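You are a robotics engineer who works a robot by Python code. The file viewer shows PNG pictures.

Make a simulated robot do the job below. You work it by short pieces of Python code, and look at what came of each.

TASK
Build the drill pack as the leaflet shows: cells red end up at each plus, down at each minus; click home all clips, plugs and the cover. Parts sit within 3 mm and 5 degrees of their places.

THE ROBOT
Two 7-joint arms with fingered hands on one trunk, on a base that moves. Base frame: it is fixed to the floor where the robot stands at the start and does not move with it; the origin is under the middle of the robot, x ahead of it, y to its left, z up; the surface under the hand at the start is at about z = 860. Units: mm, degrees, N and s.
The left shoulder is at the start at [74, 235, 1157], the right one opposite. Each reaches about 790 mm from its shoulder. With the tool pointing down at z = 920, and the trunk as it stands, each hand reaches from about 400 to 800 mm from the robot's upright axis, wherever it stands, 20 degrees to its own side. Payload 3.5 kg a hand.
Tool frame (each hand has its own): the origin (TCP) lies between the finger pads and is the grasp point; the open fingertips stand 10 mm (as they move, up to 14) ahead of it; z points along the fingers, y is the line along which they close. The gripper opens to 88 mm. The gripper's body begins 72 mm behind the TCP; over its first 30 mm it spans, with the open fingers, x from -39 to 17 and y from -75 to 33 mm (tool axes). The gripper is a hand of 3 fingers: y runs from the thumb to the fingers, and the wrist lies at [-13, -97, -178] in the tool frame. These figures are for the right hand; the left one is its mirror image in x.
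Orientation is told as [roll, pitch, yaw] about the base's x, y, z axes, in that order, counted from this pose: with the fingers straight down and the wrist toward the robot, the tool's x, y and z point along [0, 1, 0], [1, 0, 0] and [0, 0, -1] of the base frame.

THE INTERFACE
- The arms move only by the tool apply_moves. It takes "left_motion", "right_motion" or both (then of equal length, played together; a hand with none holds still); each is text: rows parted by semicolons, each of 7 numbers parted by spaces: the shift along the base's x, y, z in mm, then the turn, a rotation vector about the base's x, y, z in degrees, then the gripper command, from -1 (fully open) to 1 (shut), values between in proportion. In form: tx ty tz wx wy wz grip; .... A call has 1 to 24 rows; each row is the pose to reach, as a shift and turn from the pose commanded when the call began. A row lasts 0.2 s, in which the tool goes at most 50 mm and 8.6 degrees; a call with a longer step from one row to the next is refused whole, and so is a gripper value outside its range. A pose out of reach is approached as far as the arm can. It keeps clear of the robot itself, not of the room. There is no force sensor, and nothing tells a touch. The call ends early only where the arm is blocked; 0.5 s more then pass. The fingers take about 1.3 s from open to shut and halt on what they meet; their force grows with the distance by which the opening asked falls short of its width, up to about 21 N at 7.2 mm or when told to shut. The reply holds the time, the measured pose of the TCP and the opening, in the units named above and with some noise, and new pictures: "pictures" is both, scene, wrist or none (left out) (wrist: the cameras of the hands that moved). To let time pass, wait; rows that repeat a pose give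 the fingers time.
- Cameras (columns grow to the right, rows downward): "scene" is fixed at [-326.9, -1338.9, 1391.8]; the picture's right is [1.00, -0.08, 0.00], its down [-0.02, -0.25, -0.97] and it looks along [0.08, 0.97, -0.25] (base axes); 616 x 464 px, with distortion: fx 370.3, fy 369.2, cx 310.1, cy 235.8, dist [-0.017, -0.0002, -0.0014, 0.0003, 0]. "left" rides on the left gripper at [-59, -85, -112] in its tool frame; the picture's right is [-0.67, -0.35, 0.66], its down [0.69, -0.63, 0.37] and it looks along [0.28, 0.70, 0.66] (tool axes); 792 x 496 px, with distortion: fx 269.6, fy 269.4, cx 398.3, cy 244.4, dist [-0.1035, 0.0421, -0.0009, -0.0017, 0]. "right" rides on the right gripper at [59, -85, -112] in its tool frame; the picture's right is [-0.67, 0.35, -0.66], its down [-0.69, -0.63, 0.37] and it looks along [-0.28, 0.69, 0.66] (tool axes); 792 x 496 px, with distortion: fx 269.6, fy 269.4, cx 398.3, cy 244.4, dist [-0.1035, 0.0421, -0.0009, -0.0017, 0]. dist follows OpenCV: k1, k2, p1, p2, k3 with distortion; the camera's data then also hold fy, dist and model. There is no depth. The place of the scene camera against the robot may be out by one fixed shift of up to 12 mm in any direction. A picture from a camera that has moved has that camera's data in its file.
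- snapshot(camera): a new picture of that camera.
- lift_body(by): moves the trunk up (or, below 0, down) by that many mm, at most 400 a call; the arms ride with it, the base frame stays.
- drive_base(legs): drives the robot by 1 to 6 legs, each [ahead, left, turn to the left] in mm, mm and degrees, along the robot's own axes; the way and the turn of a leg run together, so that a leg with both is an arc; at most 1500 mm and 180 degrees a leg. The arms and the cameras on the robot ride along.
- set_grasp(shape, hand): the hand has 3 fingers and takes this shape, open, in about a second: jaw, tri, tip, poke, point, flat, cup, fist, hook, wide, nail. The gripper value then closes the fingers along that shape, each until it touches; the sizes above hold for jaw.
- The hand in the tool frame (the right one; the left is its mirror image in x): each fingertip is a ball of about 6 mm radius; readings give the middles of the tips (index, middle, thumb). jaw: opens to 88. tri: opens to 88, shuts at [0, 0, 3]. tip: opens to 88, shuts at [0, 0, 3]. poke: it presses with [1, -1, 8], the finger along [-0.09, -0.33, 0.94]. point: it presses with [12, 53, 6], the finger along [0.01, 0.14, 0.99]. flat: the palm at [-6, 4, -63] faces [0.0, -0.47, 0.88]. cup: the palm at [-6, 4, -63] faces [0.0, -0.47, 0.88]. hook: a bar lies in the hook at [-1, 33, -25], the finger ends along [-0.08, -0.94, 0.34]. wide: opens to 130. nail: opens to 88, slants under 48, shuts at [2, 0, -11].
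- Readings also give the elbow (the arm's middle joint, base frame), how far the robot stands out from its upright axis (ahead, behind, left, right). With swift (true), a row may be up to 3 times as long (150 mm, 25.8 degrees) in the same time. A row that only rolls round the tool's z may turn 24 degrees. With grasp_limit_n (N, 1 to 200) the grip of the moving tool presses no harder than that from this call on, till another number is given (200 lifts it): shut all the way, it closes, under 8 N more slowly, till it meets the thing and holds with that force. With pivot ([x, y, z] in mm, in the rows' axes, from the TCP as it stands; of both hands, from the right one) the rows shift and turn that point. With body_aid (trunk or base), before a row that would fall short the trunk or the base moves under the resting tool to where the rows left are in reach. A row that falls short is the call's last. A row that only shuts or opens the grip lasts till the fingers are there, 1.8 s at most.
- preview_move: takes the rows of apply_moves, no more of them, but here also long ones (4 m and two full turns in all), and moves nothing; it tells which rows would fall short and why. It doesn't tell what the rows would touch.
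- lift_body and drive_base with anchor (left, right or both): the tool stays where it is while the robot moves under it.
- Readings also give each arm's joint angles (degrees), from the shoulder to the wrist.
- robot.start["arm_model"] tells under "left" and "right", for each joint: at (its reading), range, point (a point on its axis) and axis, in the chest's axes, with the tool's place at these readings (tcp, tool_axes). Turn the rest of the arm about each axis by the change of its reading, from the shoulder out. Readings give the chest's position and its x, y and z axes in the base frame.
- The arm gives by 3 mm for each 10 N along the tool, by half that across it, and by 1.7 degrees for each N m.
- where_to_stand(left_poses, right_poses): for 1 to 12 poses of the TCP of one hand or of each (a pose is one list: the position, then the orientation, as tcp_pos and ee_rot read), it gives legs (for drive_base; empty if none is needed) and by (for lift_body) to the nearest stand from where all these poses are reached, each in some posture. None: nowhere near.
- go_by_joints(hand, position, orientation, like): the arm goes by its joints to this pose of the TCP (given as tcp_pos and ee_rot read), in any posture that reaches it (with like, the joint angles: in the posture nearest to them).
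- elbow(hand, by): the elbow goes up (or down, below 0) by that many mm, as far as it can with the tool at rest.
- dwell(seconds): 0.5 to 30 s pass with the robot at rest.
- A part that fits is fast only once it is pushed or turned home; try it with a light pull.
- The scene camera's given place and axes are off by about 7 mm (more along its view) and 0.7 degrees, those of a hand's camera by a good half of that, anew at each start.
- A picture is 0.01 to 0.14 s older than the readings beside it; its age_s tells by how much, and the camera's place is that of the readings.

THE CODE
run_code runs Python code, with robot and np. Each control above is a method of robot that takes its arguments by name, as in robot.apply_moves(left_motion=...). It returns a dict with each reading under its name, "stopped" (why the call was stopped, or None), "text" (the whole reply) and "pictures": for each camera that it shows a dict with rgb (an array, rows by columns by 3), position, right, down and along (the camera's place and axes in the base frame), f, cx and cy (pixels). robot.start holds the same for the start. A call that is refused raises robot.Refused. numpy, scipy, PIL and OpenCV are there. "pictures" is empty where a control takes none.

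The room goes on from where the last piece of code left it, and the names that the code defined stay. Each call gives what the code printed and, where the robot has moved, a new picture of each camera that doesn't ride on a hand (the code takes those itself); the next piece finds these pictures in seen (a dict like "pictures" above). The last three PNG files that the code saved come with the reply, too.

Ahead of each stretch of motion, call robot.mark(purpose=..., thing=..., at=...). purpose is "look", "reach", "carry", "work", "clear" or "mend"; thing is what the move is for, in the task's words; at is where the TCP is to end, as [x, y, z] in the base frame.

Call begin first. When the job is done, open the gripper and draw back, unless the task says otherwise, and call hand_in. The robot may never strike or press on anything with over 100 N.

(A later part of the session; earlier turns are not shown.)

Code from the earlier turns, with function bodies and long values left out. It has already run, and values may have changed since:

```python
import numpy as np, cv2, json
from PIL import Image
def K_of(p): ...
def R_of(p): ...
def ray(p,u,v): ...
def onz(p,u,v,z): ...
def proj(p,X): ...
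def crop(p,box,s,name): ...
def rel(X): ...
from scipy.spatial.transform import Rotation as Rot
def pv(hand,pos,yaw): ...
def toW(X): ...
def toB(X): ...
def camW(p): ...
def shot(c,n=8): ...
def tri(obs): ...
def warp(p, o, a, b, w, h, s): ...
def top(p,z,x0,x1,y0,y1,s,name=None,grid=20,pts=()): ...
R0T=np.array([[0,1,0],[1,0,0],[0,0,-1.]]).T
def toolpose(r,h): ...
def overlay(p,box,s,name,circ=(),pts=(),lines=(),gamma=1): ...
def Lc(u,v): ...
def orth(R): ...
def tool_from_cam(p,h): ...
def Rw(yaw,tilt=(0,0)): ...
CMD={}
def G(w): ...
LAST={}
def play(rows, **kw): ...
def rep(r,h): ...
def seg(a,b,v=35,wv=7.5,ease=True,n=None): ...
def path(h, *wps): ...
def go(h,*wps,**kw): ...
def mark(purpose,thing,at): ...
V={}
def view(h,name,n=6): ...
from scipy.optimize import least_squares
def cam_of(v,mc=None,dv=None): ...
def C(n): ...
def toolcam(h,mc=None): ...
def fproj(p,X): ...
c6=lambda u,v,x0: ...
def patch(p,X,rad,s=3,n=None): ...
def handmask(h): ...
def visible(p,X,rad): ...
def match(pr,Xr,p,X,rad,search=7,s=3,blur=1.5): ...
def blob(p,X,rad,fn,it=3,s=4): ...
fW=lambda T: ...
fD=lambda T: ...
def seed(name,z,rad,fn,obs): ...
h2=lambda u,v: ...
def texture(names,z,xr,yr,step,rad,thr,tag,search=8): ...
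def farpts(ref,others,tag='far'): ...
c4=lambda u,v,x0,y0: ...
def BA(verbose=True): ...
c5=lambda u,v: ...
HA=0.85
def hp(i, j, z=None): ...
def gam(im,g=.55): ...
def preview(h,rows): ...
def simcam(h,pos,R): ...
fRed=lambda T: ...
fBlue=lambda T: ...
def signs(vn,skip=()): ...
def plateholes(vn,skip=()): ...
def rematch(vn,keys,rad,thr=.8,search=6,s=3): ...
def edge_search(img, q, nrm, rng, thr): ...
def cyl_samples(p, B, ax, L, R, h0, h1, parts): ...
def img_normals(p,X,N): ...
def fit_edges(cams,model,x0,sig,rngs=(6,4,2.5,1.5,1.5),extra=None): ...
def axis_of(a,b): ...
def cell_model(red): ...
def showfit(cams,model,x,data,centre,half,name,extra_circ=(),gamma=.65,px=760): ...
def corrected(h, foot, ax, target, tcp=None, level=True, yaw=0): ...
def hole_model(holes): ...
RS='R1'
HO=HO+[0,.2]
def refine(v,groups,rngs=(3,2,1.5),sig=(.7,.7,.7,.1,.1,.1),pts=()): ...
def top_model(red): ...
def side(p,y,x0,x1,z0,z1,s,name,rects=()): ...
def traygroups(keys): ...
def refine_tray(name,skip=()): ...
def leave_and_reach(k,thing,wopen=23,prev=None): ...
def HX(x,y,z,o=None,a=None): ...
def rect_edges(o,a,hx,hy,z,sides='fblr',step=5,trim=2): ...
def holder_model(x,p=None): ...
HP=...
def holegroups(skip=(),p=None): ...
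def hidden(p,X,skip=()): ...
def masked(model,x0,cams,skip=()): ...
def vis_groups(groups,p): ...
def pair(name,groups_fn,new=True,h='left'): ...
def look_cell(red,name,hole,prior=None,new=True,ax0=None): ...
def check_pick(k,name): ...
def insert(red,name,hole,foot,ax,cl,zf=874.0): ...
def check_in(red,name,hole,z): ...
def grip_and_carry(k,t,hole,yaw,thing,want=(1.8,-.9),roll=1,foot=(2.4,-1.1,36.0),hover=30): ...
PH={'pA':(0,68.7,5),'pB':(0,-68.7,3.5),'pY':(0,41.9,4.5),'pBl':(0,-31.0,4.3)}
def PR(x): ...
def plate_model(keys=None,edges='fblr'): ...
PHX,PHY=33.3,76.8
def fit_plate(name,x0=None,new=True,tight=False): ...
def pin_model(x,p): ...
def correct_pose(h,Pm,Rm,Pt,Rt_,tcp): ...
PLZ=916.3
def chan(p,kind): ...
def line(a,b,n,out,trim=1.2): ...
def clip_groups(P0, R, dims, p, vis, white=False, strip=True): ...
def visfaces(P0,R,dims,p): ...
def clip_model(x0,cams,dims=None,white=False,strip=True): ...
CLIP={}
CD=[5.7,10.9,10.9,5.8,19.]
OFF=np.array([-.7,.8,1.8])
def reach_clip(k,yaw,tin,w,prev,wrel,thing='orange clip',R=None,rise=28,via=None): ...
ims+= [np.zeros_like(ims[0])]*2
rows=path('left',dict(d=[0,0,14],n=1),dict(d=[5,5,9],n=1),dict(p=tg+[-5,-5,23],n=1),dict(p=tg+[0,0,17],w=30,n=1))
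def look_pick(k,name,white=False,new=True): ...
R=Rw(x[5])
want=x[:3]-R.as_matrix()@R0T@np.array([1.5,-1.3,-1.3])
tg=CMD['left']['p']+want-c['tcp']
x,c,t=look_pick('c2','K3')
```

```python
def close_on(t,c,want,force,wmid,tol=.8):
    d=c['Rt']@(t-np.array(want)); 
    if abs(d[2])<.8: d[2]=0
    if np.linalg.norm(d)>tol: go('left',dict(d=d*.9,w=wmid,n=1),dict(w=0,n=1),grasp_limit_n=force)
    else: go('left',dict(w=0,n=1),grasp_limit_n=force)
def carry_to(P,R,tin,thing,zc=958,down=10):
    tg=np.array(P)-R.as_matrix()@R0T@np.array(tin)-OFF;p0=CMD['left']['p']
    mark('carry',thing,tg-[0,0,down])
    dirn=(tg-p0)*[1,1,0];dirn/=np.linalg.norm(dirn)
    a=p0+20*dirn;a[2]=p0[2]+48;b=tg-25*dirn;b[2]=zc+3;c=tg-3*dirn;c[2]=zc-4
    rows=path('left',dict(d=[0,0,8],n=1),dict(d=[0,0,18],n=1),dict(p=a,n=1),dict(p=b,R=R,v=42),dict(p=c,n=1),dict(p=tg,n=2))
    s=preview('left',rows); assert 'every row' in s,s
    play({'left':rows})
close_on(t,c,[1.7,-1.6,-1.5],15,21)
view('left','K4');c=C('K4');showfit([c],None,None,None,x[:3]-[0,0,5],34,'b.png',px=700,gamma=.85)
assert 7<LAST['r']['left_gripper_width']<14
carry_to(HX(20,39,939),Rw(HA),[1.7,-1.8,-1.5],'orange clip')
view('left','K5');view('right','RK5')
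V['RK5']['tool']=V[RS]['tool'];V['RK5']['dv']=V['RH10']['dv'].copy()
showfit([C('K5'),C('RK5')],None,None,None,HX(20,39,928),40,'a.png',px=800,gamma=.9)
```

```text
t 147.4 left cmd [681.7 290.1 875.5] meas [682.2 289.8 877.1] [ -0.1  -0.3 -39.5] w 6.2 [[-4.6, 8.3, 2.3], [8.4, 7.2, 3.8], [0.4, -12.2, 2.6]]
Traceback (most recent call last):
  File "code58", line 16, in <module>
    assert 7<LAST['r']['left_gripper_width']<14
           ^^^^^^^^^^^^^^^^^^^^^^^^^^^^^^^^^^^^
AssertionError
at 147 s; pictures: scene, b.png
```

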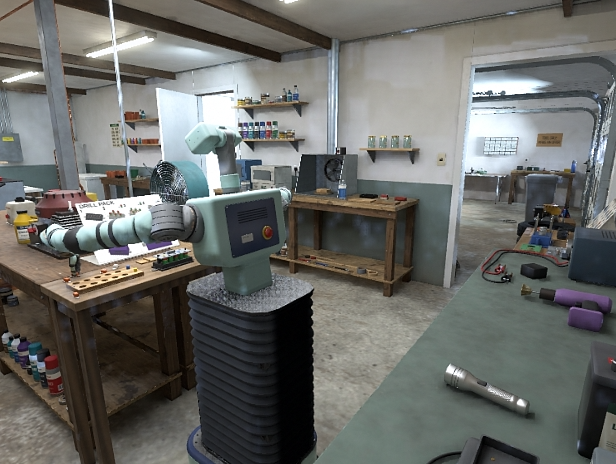

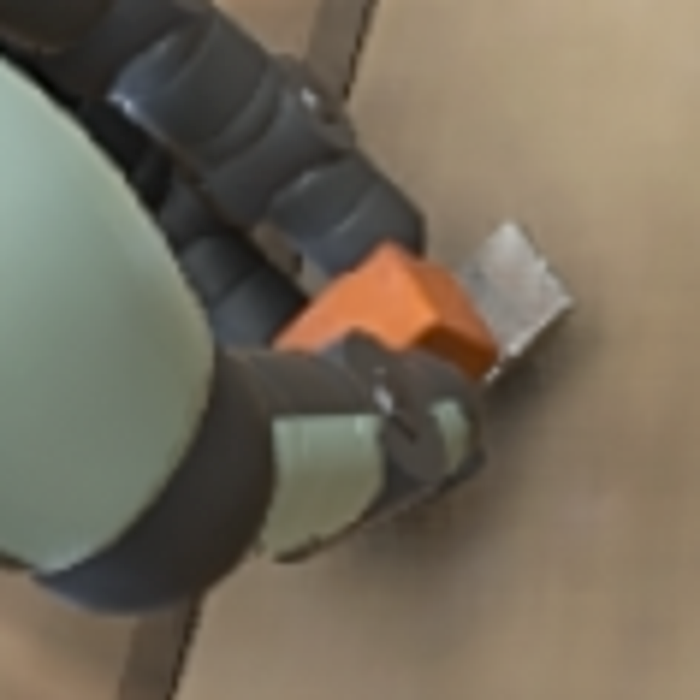

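```python
carry_to(HX(20,39,939),Rw(HA),[1.7,-1.8,-1.5],'orange clip')
view('left','K5');view('right','RK5')
V['RK5']['tool']=V[RS]['tool'];V['RK5']['dv']=V['RH10']['dv'].copy()
showfit([C('K5'),C('RK5')],None,None,None,HX(20,39,928),34,'a.png',px=800,gamma=.9)
crop(V['K5'],(300,150,700,450),3.5,'b.png')
```

```text
t 151.0 left cmd [524.3  -3.3 935.7] meas [523.7  -4.3 937.1] [-0.1 -0.2  0.5] w 7.2 [[-6.6, 7.1, 3.4], [7.8, 7.5, 3.2], [-1.1, -12.1, 1.4]]
at 151 s; pictures: scene, a.png, b.png
```

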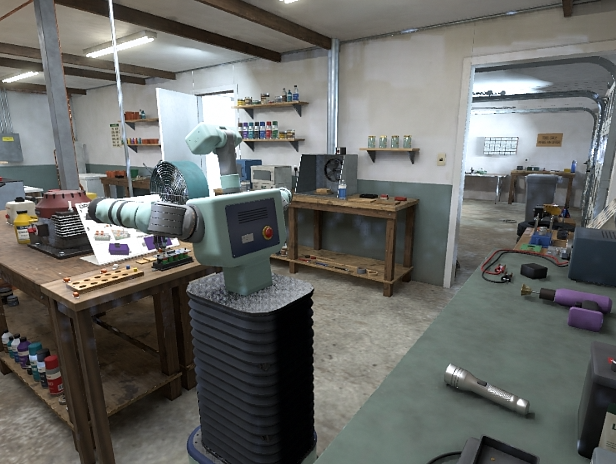

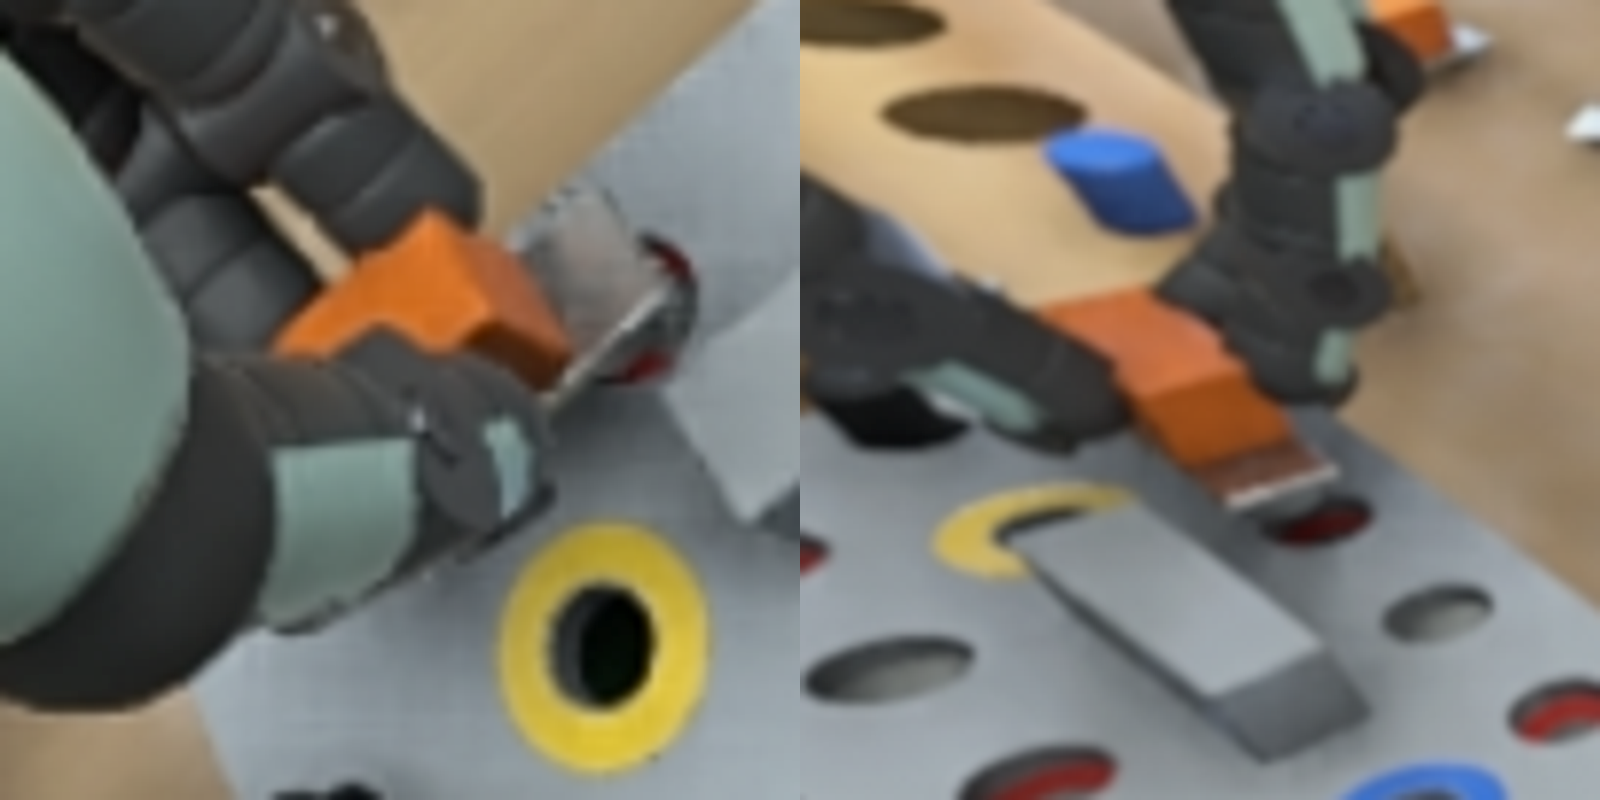

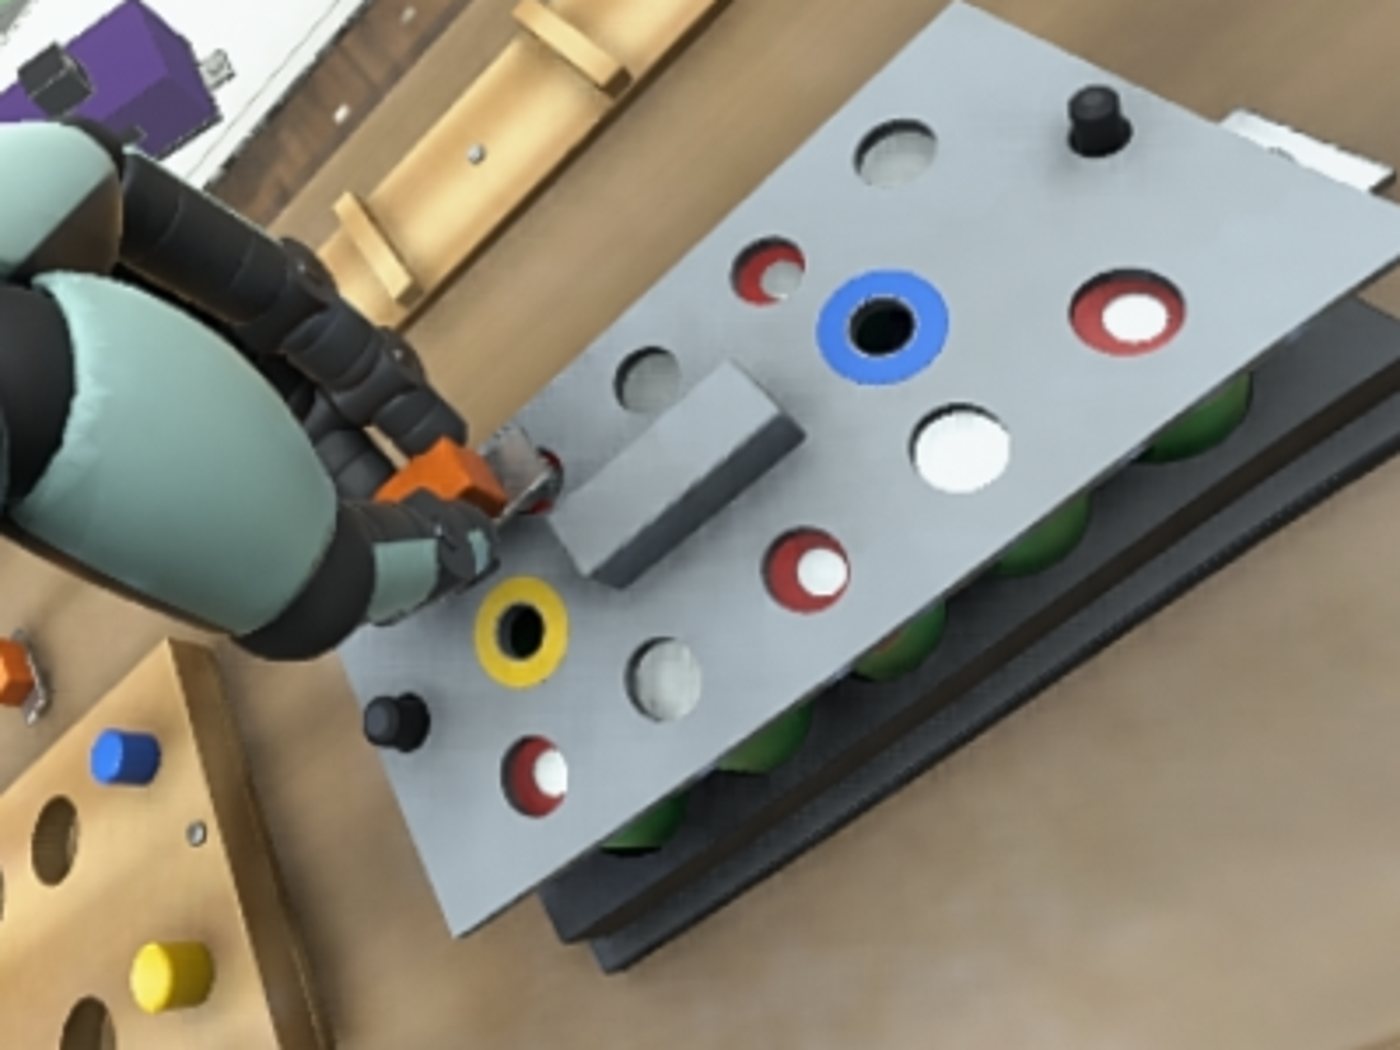

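```python
ZB={}
def showfit(cams,model,x,data,centre,half,name,extra_circ=(),gamma=.65,px=760):
    ims=[];k=0
    for ci,p in enumerate(cams):
        q=fproj(p,centre)[0]; hw=int(min(200,np.abs(fproj(p,np.array(centre)+half*np.r_[np.eye(3),-np.eye(3)])-q).max())); box=(int(q[0])-hw,int(q[1])-hw,int(q[0])+hw,int(q[1])+hw); s=px/(2*hw)
        ZB[ci]=(box,s,px)
        im=overlay(p,box,s,None,circ=extra_circ,gamma=gamma)
        if model:
          for X,N,kind,sgn,thr in model(x,p):
            for u in (fproj(p,X)+.5-box[:2])*s-.5: cv2.circle(im,(int(round(u[0])),int(round(u[1]))),2,(0,255,255),-1)
            if data:
                m,nr,ok=data[k];k+=1
                for u in (m[ok]+.5-box[:2])*s-.5: cv2.circle(im,(int(round(u[0])),int(round(u[1]))),1,(255,255,0),-1)
        ims.append(cv2.resize(im,(px,px)))
    Image.fromarray(np.hstack(ims)).save(name)
def zp(u,v):
    px=ZB[0][2];ci=int(u//px);box,s,_=ZB[ci];return np.array([(u-ci*px+.5)/s-.5+box[0],(v+.5)/s-.5+box[1]])
def hgrp(c):
    out=[]
    for g in vis_groups(holder_model(HP,c),c):
        t=(PLZ-g[0][:,2])/(c['position'][2]-g[0][:,2]);Q=g[0]+t[:,None]*(c['position']-g[0])
        k=~((abs(Q[:,0]-HO[0])<PHX+4)&(abs(Q[:,1]-HO[1])<PHY+4))
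        if k.any(): out.append((g[0][k],[n for n,kk in zip(g[1],k) if kk],*g[2:]))
    return out
V['RK1']['tool']=V[RS]['tool'];V['RK1']['dv']=V['RH10']['dv'].copy();V['K5']['dv']=np.array([-.3,1,.5,0,0,0])
for n in ['RK1','RK5','K5']: print(refine(V[n],hgrp(C(n)),rngs=(2,1.5)))
cams=[C('RK1'),C('K5')]
keys=[k for k in PH if k not in('pA','pB')]
PX,sd,n,data=fit_edges(cams,plate_model(keys,'fbr'),np.r_[HO,PLZ,0,0,HA],np.array([1,1,.4,.3,.3,1]),rngs=(2.5,1.5,1.5));print(PX.round(2).tolist(),n)
COVERED=set()
def pgrp(c): return plate_model([k for k in keys if k not in COVERED],'fbr')(PX,c)
def PP(x,y,z=0): return PX[:3]+PR(PX)@np.array([x,y,z])
def pair(name,new=True):
    if new: view('left',name,5);view('right','R'+name,5)
    p=V[name];q=V['R'+name];q['tool']=V[RS]['tool'];q['dv']=V['RK1']['dv'].copy();p['dv']=np.array([-.3,1,.3,0,0,0.])
    a=refine(p,pgrp(cam_of(p))+hgrp(cam_of(p)),sig=(1,1.2,1,.1,.1,.1));b=refine(q,pgrp(cam_of(q))+hgrp(cam_of(q)),rngs=(2,1.5));print(a,b)
    return cam_of(p),cam_of(q)
cl,cr=pair('K5',False)
showfit([cl,cr],None,None,None,HX(20,32,930),24,'a.png',px=800,gamma=.8)
```

```text
([-0.98, 0.21, 0.36, -0.01, 0.02, -0.12], 41, 36)
([-0.91, -0.26, 0.08, -0.03, 0.03, -0.11], 44, 37)
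([-0.72, -0.01, 0.11, 0.0, 0.05, -0.05], 24, 23)
[502.72, -39.57, 915.83, 0.19, 0.19, 0.56] (201, 168)
([-0.77, 2.59, -0.05, 0.08, 0.01, -0.03], 138, 130) ([-0.87, -0.67, 0.26, 0.01, 0.07, -0.13], 195, 188)
at 151 s; pictures: a.png
```

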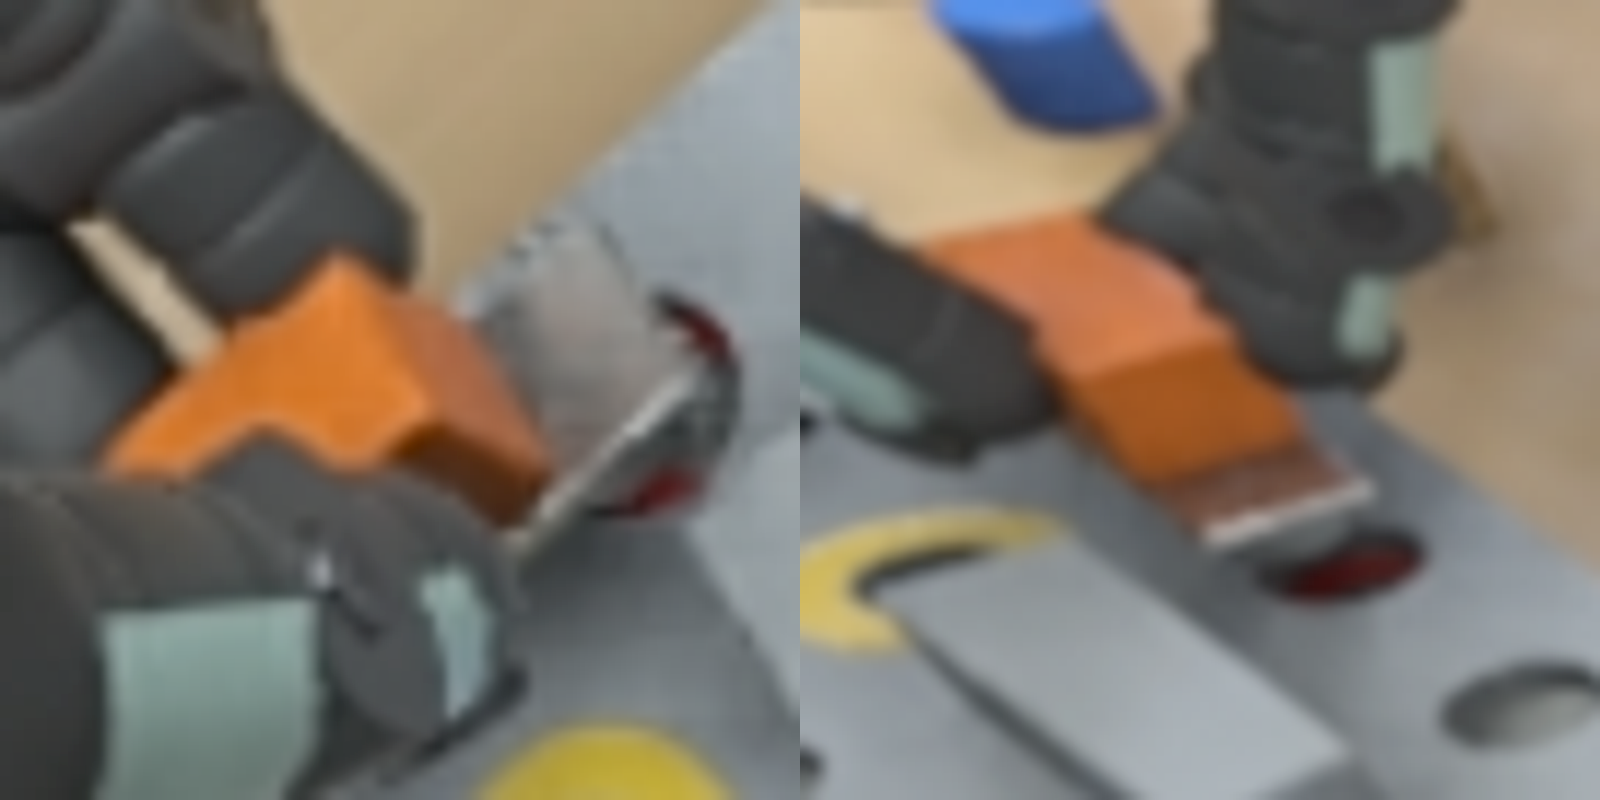

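```python
def fit_corners(obs,x0,dims=CD,sig=(5,5,5,10,10,10)):
    # obs: (cam,(su,kind,sv),pixel) kind 't' top,'b' body foot,'s' strip end
    hw,hl,hb,sw,sl=dims
    def pt(su,k,sv): return {'t':[su*hw,sv*hl,0],'b':[su*hw,sv*hl,-hb],'s':[su*sw,sv*sl,-hb]}[k]
    def f(x): return np.r_[np.concatenate([(fproj(c,x[:3]+PR(x)@np.array(pt(*k)))[0]-u)/.4 for c,k,u in obs]),(x-x0)/np.array(sig)]
    s=least_squares(f,x0,loss='soft_l1');print('corners',s.x.round(2).tolist(),(f(s.x)[:-6]*.4).round(1));return s.x
obs=[(cl,(1,'t',-1),zp(340,250)),(cl,(-1,'t',-1),zp(428,412)),(cl,(-1,'b',-1),zp(560,475)),(cl,(-1,'s',-1),zp(700,365)),(cl,(1,'s',-1),zp(590,212)),
(cr,(-1,'t',-1),zp(1082,380)),(cr,(1,'t',-1),zp(1232,340)),(cr,(-1,'t',1),zp(912,245)),(cr,(1,'t',1),zp(1092,212)),(cr,(-1,'b',-1),zp(1150,488)),(cr,(1,'b',-1),zp(1305,440)),(cr,(-1,'s',-1),zp(1205,543)),(cr,(1,'s',-1),zp(1372,487))]
x=fit_corners(obs,np.r_[HX(20,39,939),0,0,HA])
def held_model(x0,cams,dims,white=False):
    vis={id(p):visfaces(np.array(x0[:3]),PR(x0),[5.5,10],p) for p in cams}
    return lambda x,p: clip_groups(x[:3],PR(x),dims,p,vis[id(p)],white,True)
m=held_model(x,[cl,cr],CD)
showfit([cl,cr],m,x,None,HX(20,32,930),24,'a.png',px=800,gamma=.8,extra_circ=[(x[:3]+PR(x)@np.array([0,-13,-14.8]),5,PR(x)[:,2])])
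print('feet centre',x[:3]+PR(x)@np.array([0,0,-14.8]),'target',PP(20,39),'in tool',cl['Rt'].T@(x[:3]-cl['tcp']))
```

```text
corners [520.93, -1.15, 938.31, 1.58, 3.01, -0.29] [ 0.1 -0.9  0.6  0.   0.4  0.8 -0.6  1.2 -0.2 -0.1 -0.7 -0.2  2.8 -0.6 -1.2  0.3  0.3 -0.  -0.3  0.1  1.2  0.2  0.1 -0.6  0.2 -0.1]
feet centre [520.1  -0.7 923.5] target [522.3  -0.4 915.9] in tool [ 1.3 -2.2 -0.7]
at 151 s; pictures: a.png
```

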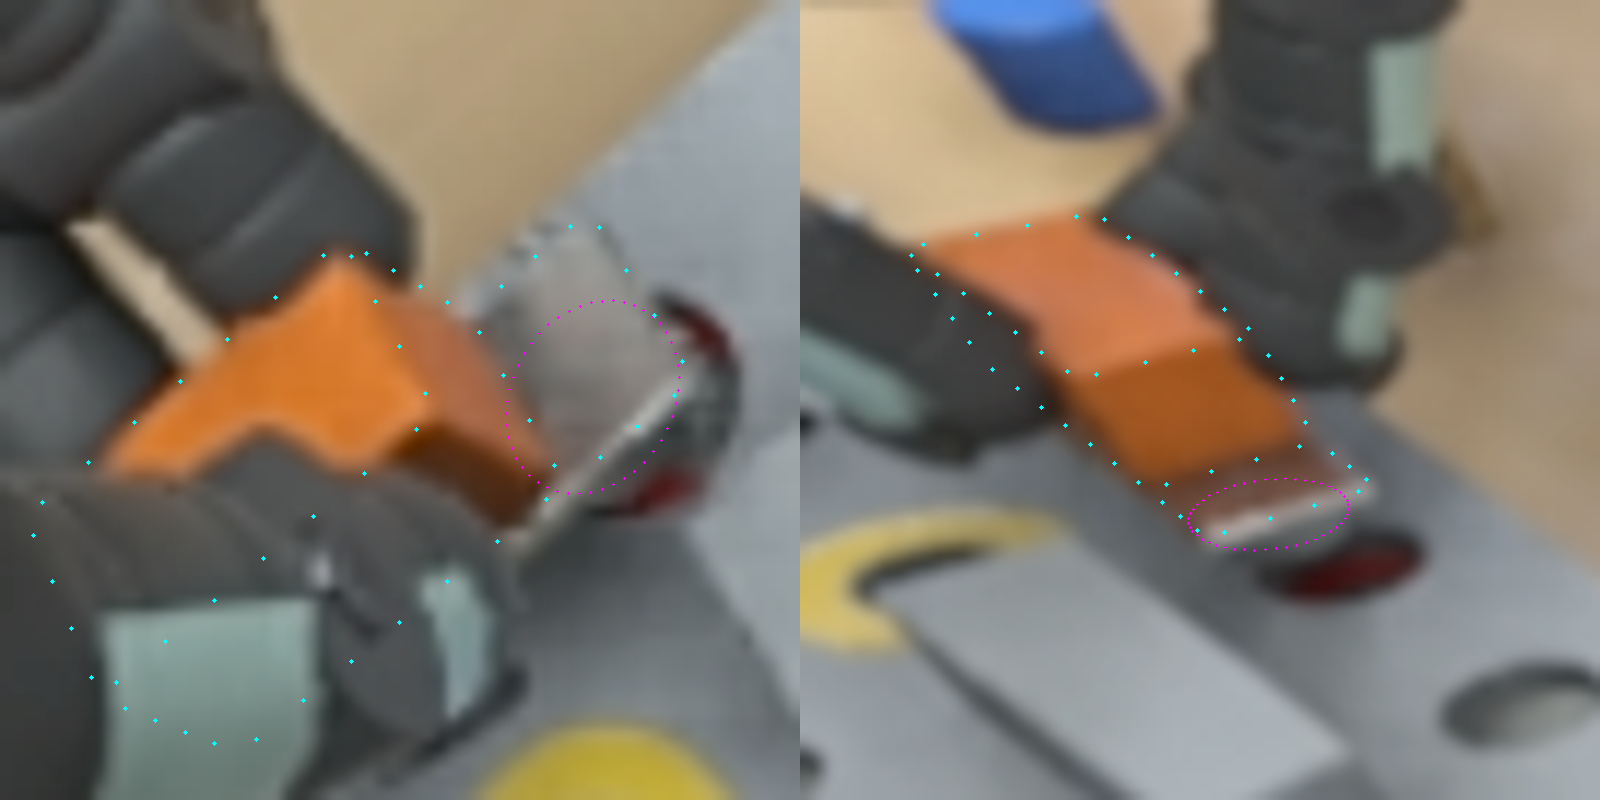

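```python
tin=cl['Rt'].T@(x[:3]-cl['tcp']);Rin=cl['Rt'].T@PR(x)
pos,R=correct_pose('left',x[:3],PR(x),PP(20,39,18.3),PR(PX),cl['tcp'])
go('left',dict(p=pos,R=R,n=2))
def pose_from_tool(cl): return np.r_[cl['tcp']+cl['Rt']@tin,Rot.from_matrix(cl['Rt']@Rin).as_euler('xyz',degrees=True)]
cl,cr=pair('K6');x=pose_from_tool(cl);print(x,PP(20,39))
m=held_model(x,[cl,cr],CD)
showfit([cl,cr],m,x,None,PP(20,32,10),24,'a.png',px=800,gamma=.8,extra_circ=[(PP(20,26),5.9,[0,0,1])])
showfit([cl,cr],None,x,None,PP(20,32,10),24,'b.png',px=800,gamma=.8)
```

```text
t 151.7 left cmd [525.8  -2.6 931.7] meas [525.5  -4.  933.1] [-1.3 -2.9  1.7] w 7.2 [[-6.6, 7.1, 3.4], [7.8, 7.5, 3.2], [-1.1, -12.1, 1.4]]
([-0.09, 1.92, 0.39, 0.11, 0.0, -0.08], 144, 132) ([-0.89, -0.42, 0.41, -0.01, 0.08, -0.13], 195, 184)
[522.8  -0.4 934.2   0.4   0.3   0.6] [522.3  -0.4 915.9]
at 152 s; pictures: scene, a.png, b.png
```

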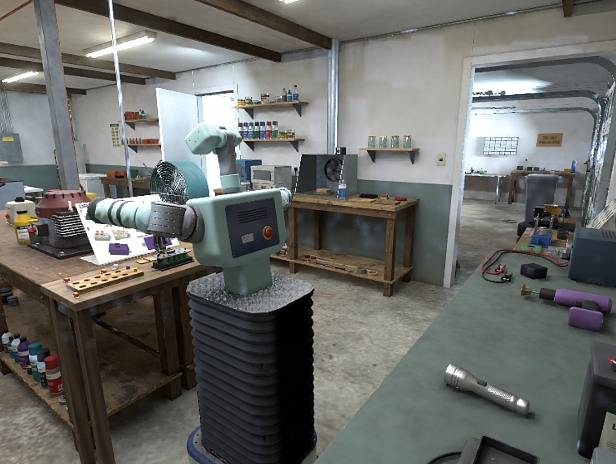

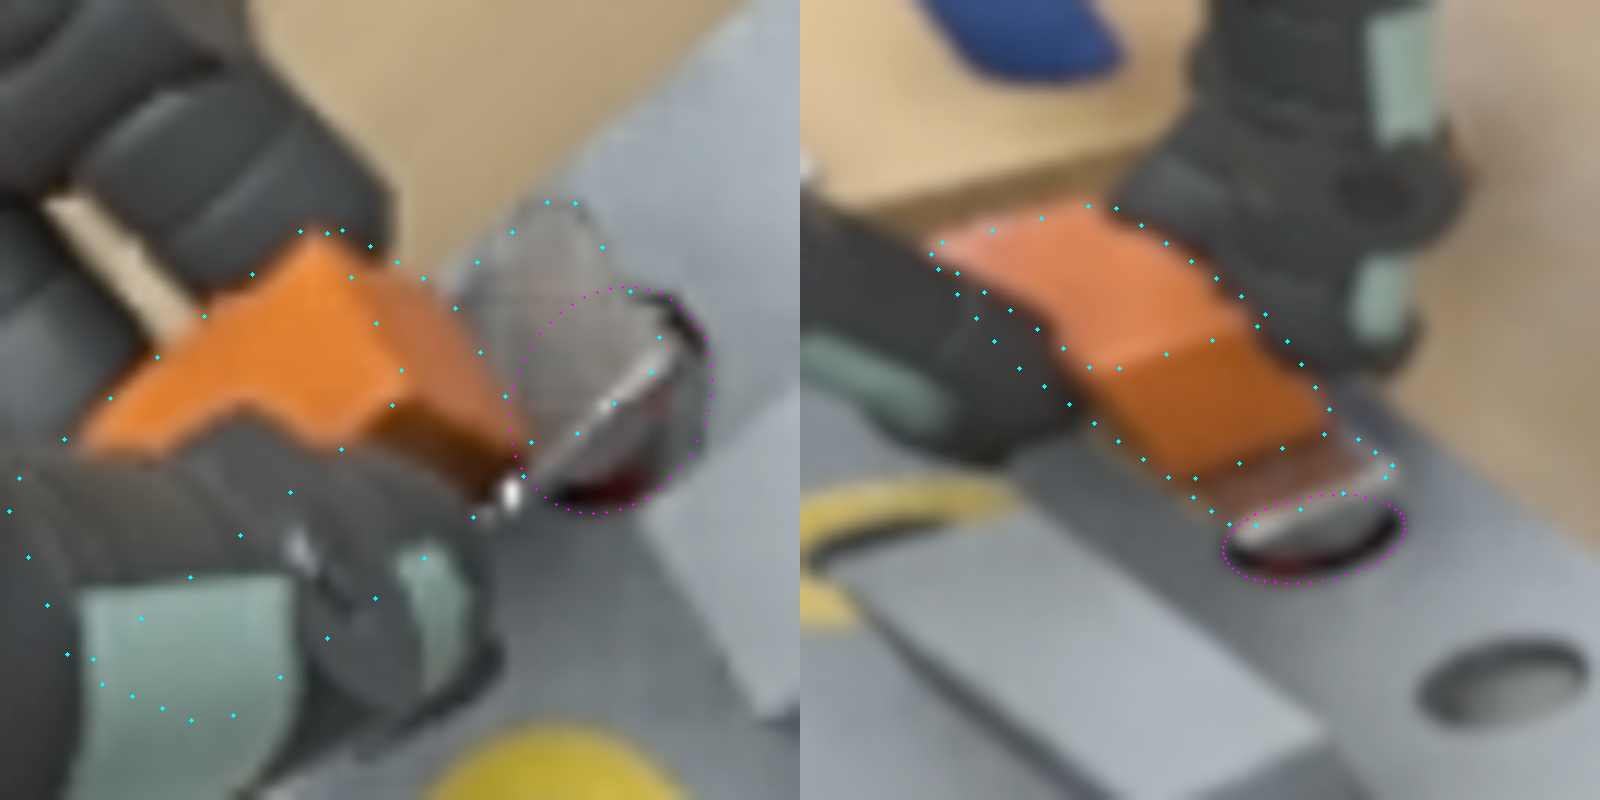

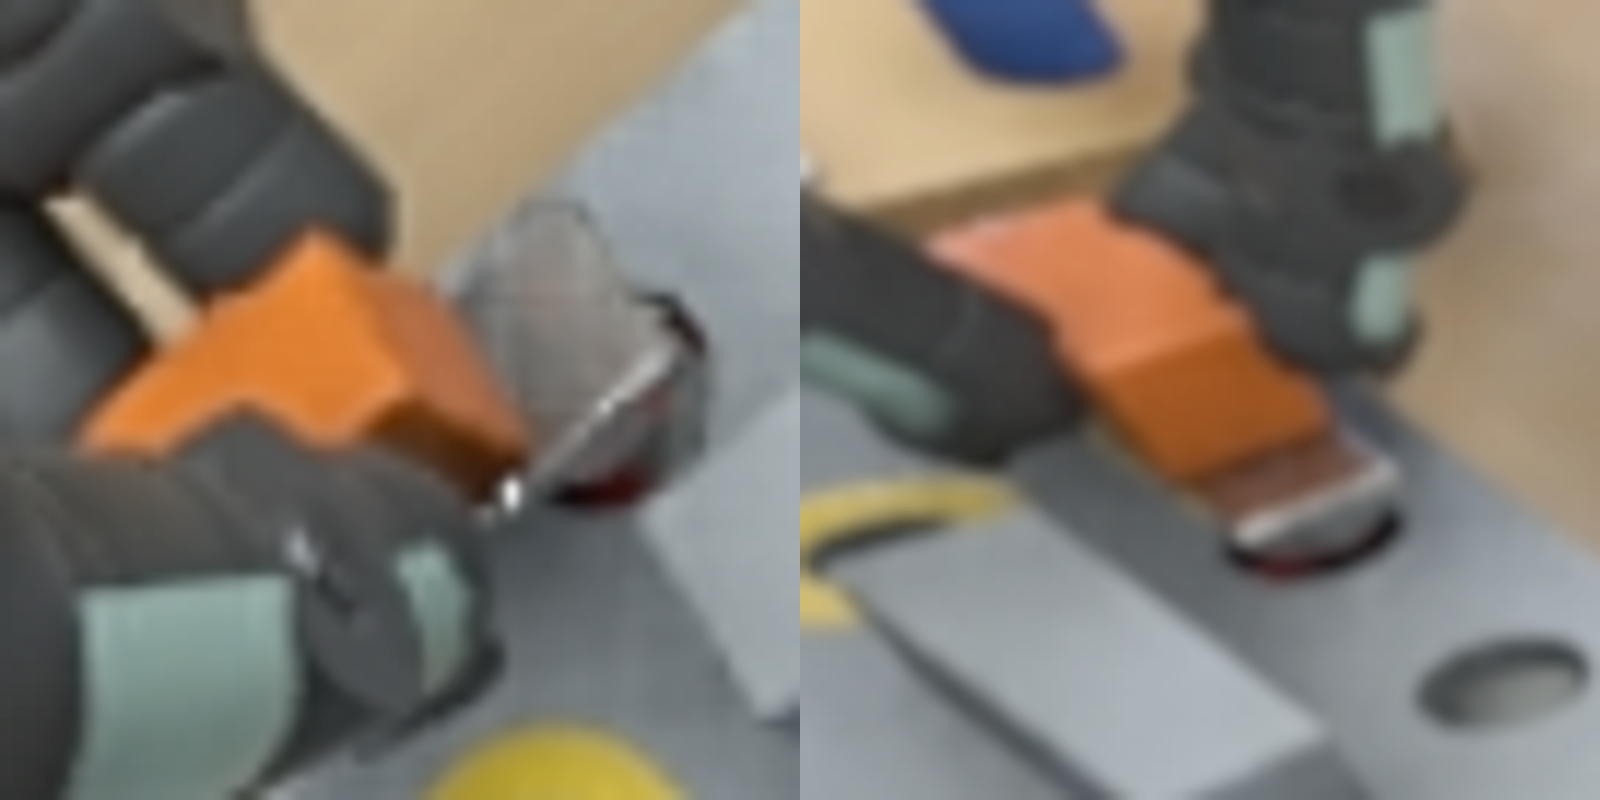

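```python
go('left',dict(d=[-.3,0,-6.3],n=2))
COVERED|={'p1b','p2b'}
def state(name,P,white=False,fn='a.png'):
    cl,cr=pair(name);x=pose_from_tool(cl);print('by tool',x,'tcp',cl['tcp'],'tcp-cmd',cl['tcp']-CMD['left']['p'])
    m=held_model(x,[cl,cr],CD if not white else CD[:4]+[26],white)
    showfit([cl,cr],m,x,None,P,24,fn,px=800,gamma=.8)
    return cl,cr,x
cl,cr,x=state('K7',PP(20,32,8))
```

```text
t 152.6 left cmd [525.5  -2.6 925.4] meas [525.   -2.9 928.4] [-1.3 -2.9  1.7] w 7.5 [[-6.6, 7.1, 3.4], [7.8, 7.5, 3.2], [-1.1, -12.1, 1.4]]
([-0.32, 2.22, 1.28, 0.13, 0.08, -0.12], 134, 121) ([-0.93, -0.72, 0.09, -0.02, 0.21, -0.19], 182, 170)
by tool [522.4  -0.3 929.1   0.5   0.3   0.6] tcp [524.7  -1.5 928.6] tcp-cmd [-0.8  1.1  3.1]
at 153 s; pictures: scene, a.png
```

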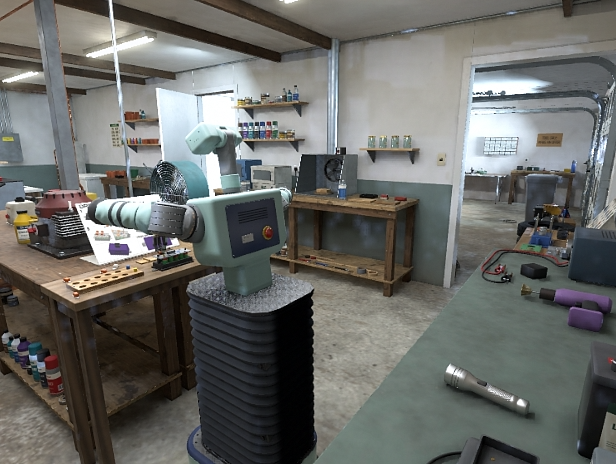

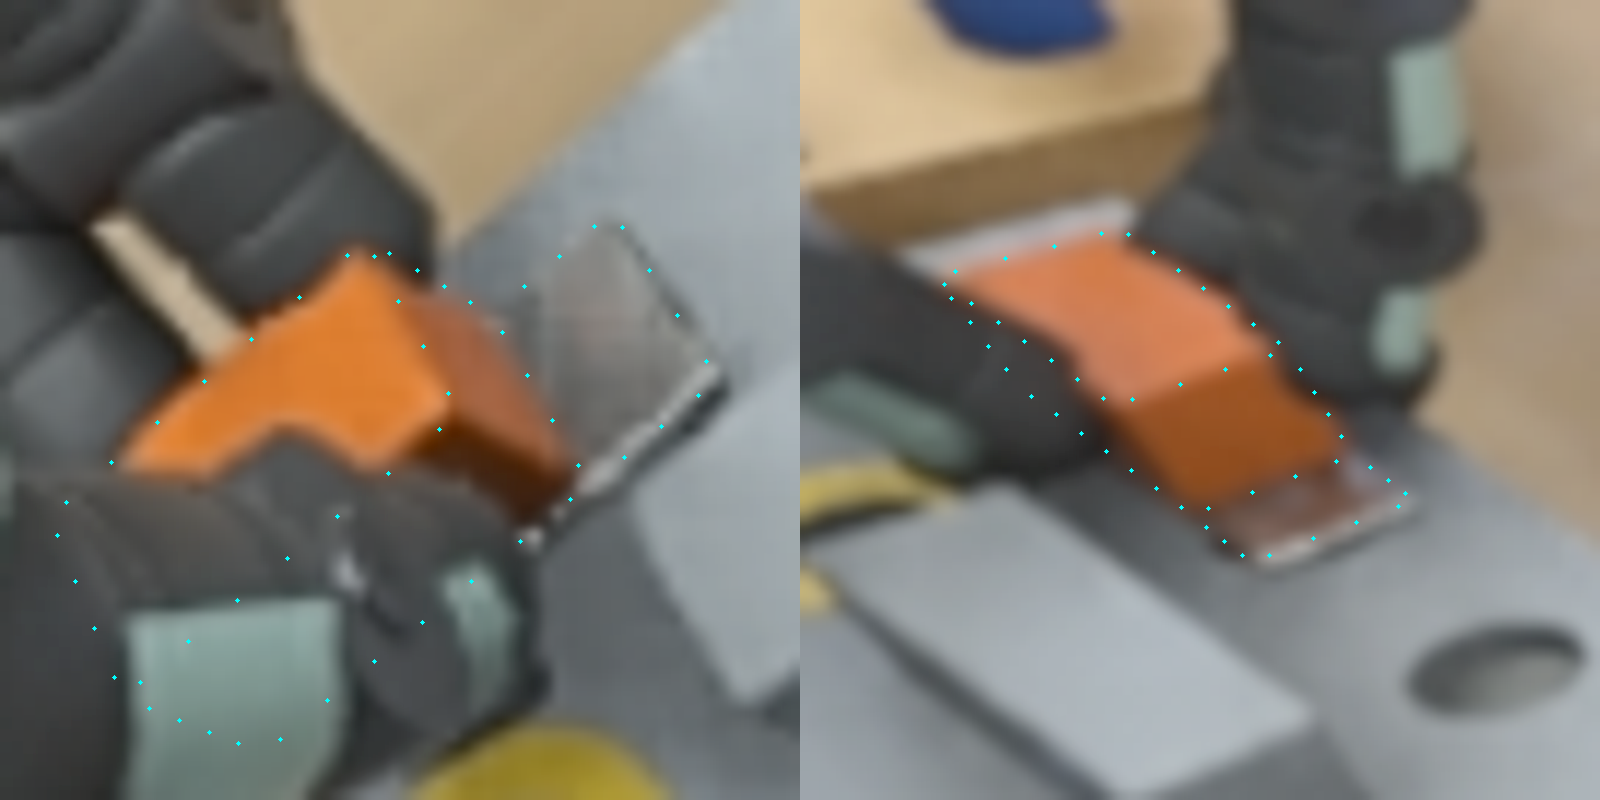

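```python
mark('work','orange clip',CMD['left']['p']-[0,0,2])
go('left',dict(d=[0,0,-7],n=3),grasp_limit_n=25)
cl,cr,x=state('K8',PP(20,32,8))
```

```text
t 153.7 left cmd [525.5  -2.6 918.4] meas [524.6  -2.9 928.1] [-1.3 -3.1  1.5] w 5.3 [[-7.0, 7.4, 3.0], [9.8, 7.0, 2.9], [-1.1, -12.1, 1.4]]
([0.51, 0.81, 0.19, 0.15, -0.16, -0.31], 132, 91) ([-2.16, -0.2, -0.35, 0.08, 0.12, -0.21], 171, 142)
by tool [522.7  -0.7 927.4   0.4  -0.    0.3] tcp [524.9  -2.  926.9] tcp-cmd [-0.6  0.6  8.5]
at 154 s; pictures: scene, a.png
```

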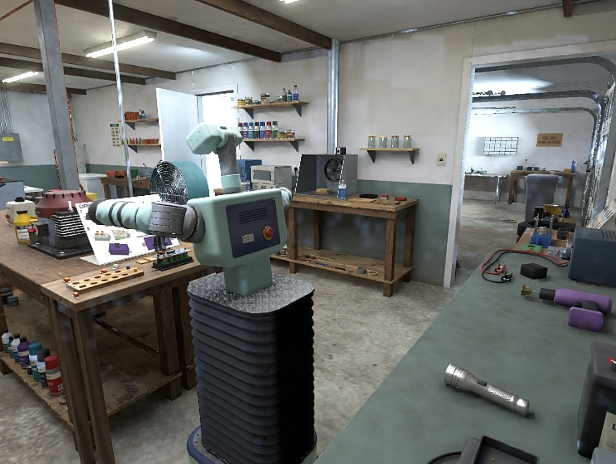

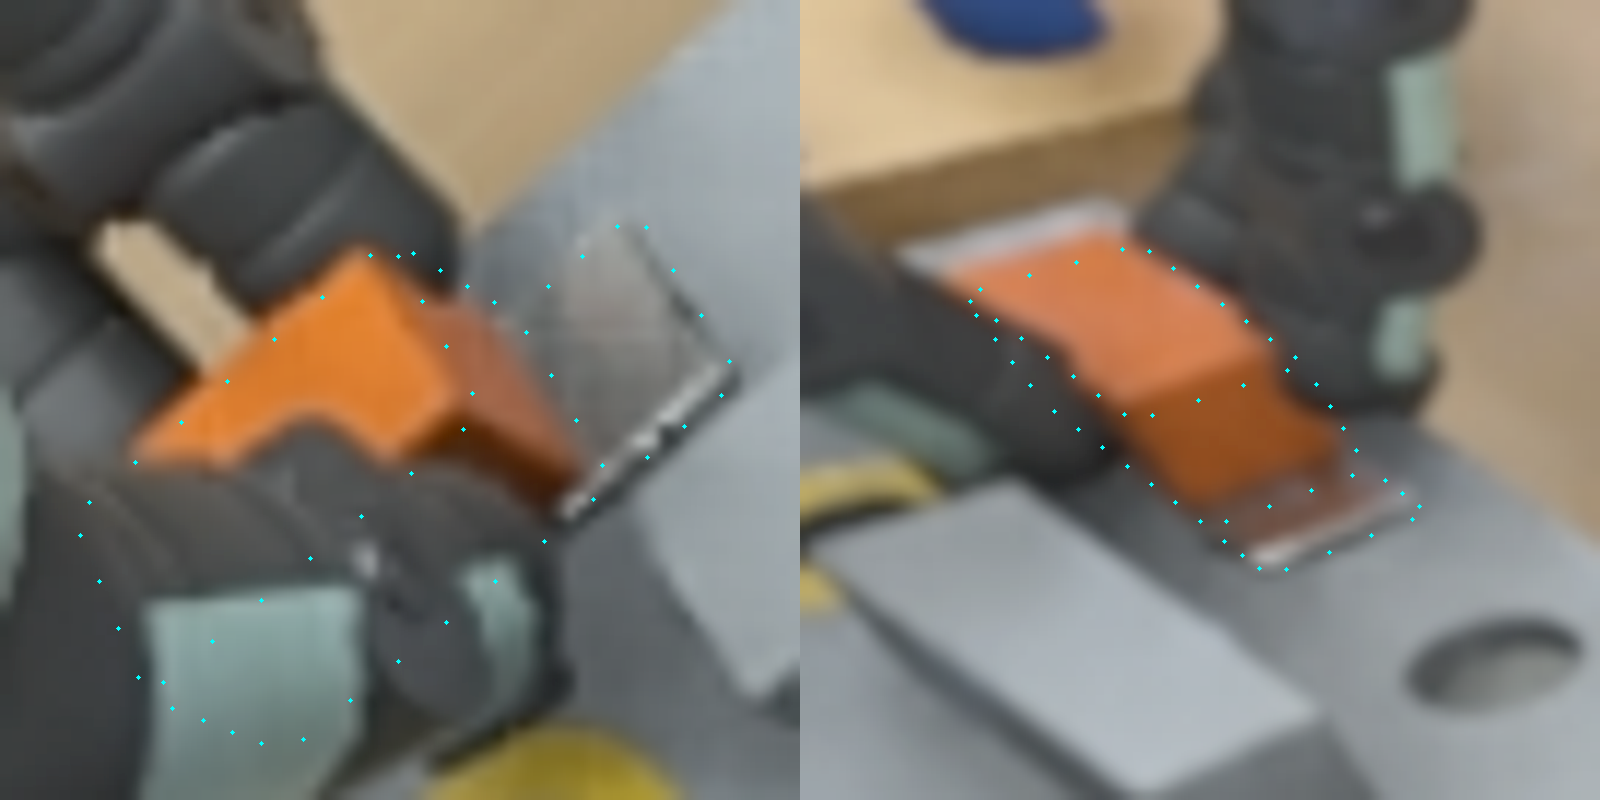

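```python
zc=926.9-1.9
go('left',dict(p=[*CMD['left']['p'][:2],zc+2.8],n=3))
cl,cr,x=state('K9',PP(20,32,8))
ims=[np.array(Image.fromarray(V[n]['rgb']).crop((60,170,280,360)).resize((770,665),Image.BICUBIC)) for n in ['RK7','RK8','RK9','RK6']]
Image.fromarray(np.vstack([np.hstack(ims[:2]),np.hstack(ims[2:])])).save('b.png')
```

```text
t 154.6 left cmd [525.5  -2.6 927.8] meas [525.   -2.1 929.2] [-1.2 -2.6  1.7] w 5.1 [[-4.6, 7.0, 3.9], [8.8, 7.2, 2.8], [-1.1, -12.1, 1.4]]
([-0.71, -0.1, -0.46, 0.14, -0.15, -0.31], 131, 105) ([-1.17, -0.5, -1.0, 0.14, 0.05, -0.25], 171, 137)
by tool [522.6  -0.9 929.    0.6   0.3   0.4] tcp [524.8  -2.1 928.4] tcp-cmd [-0.7  0.5  0.6]
at 155 s; pictures: scene, a.png, b.png
```

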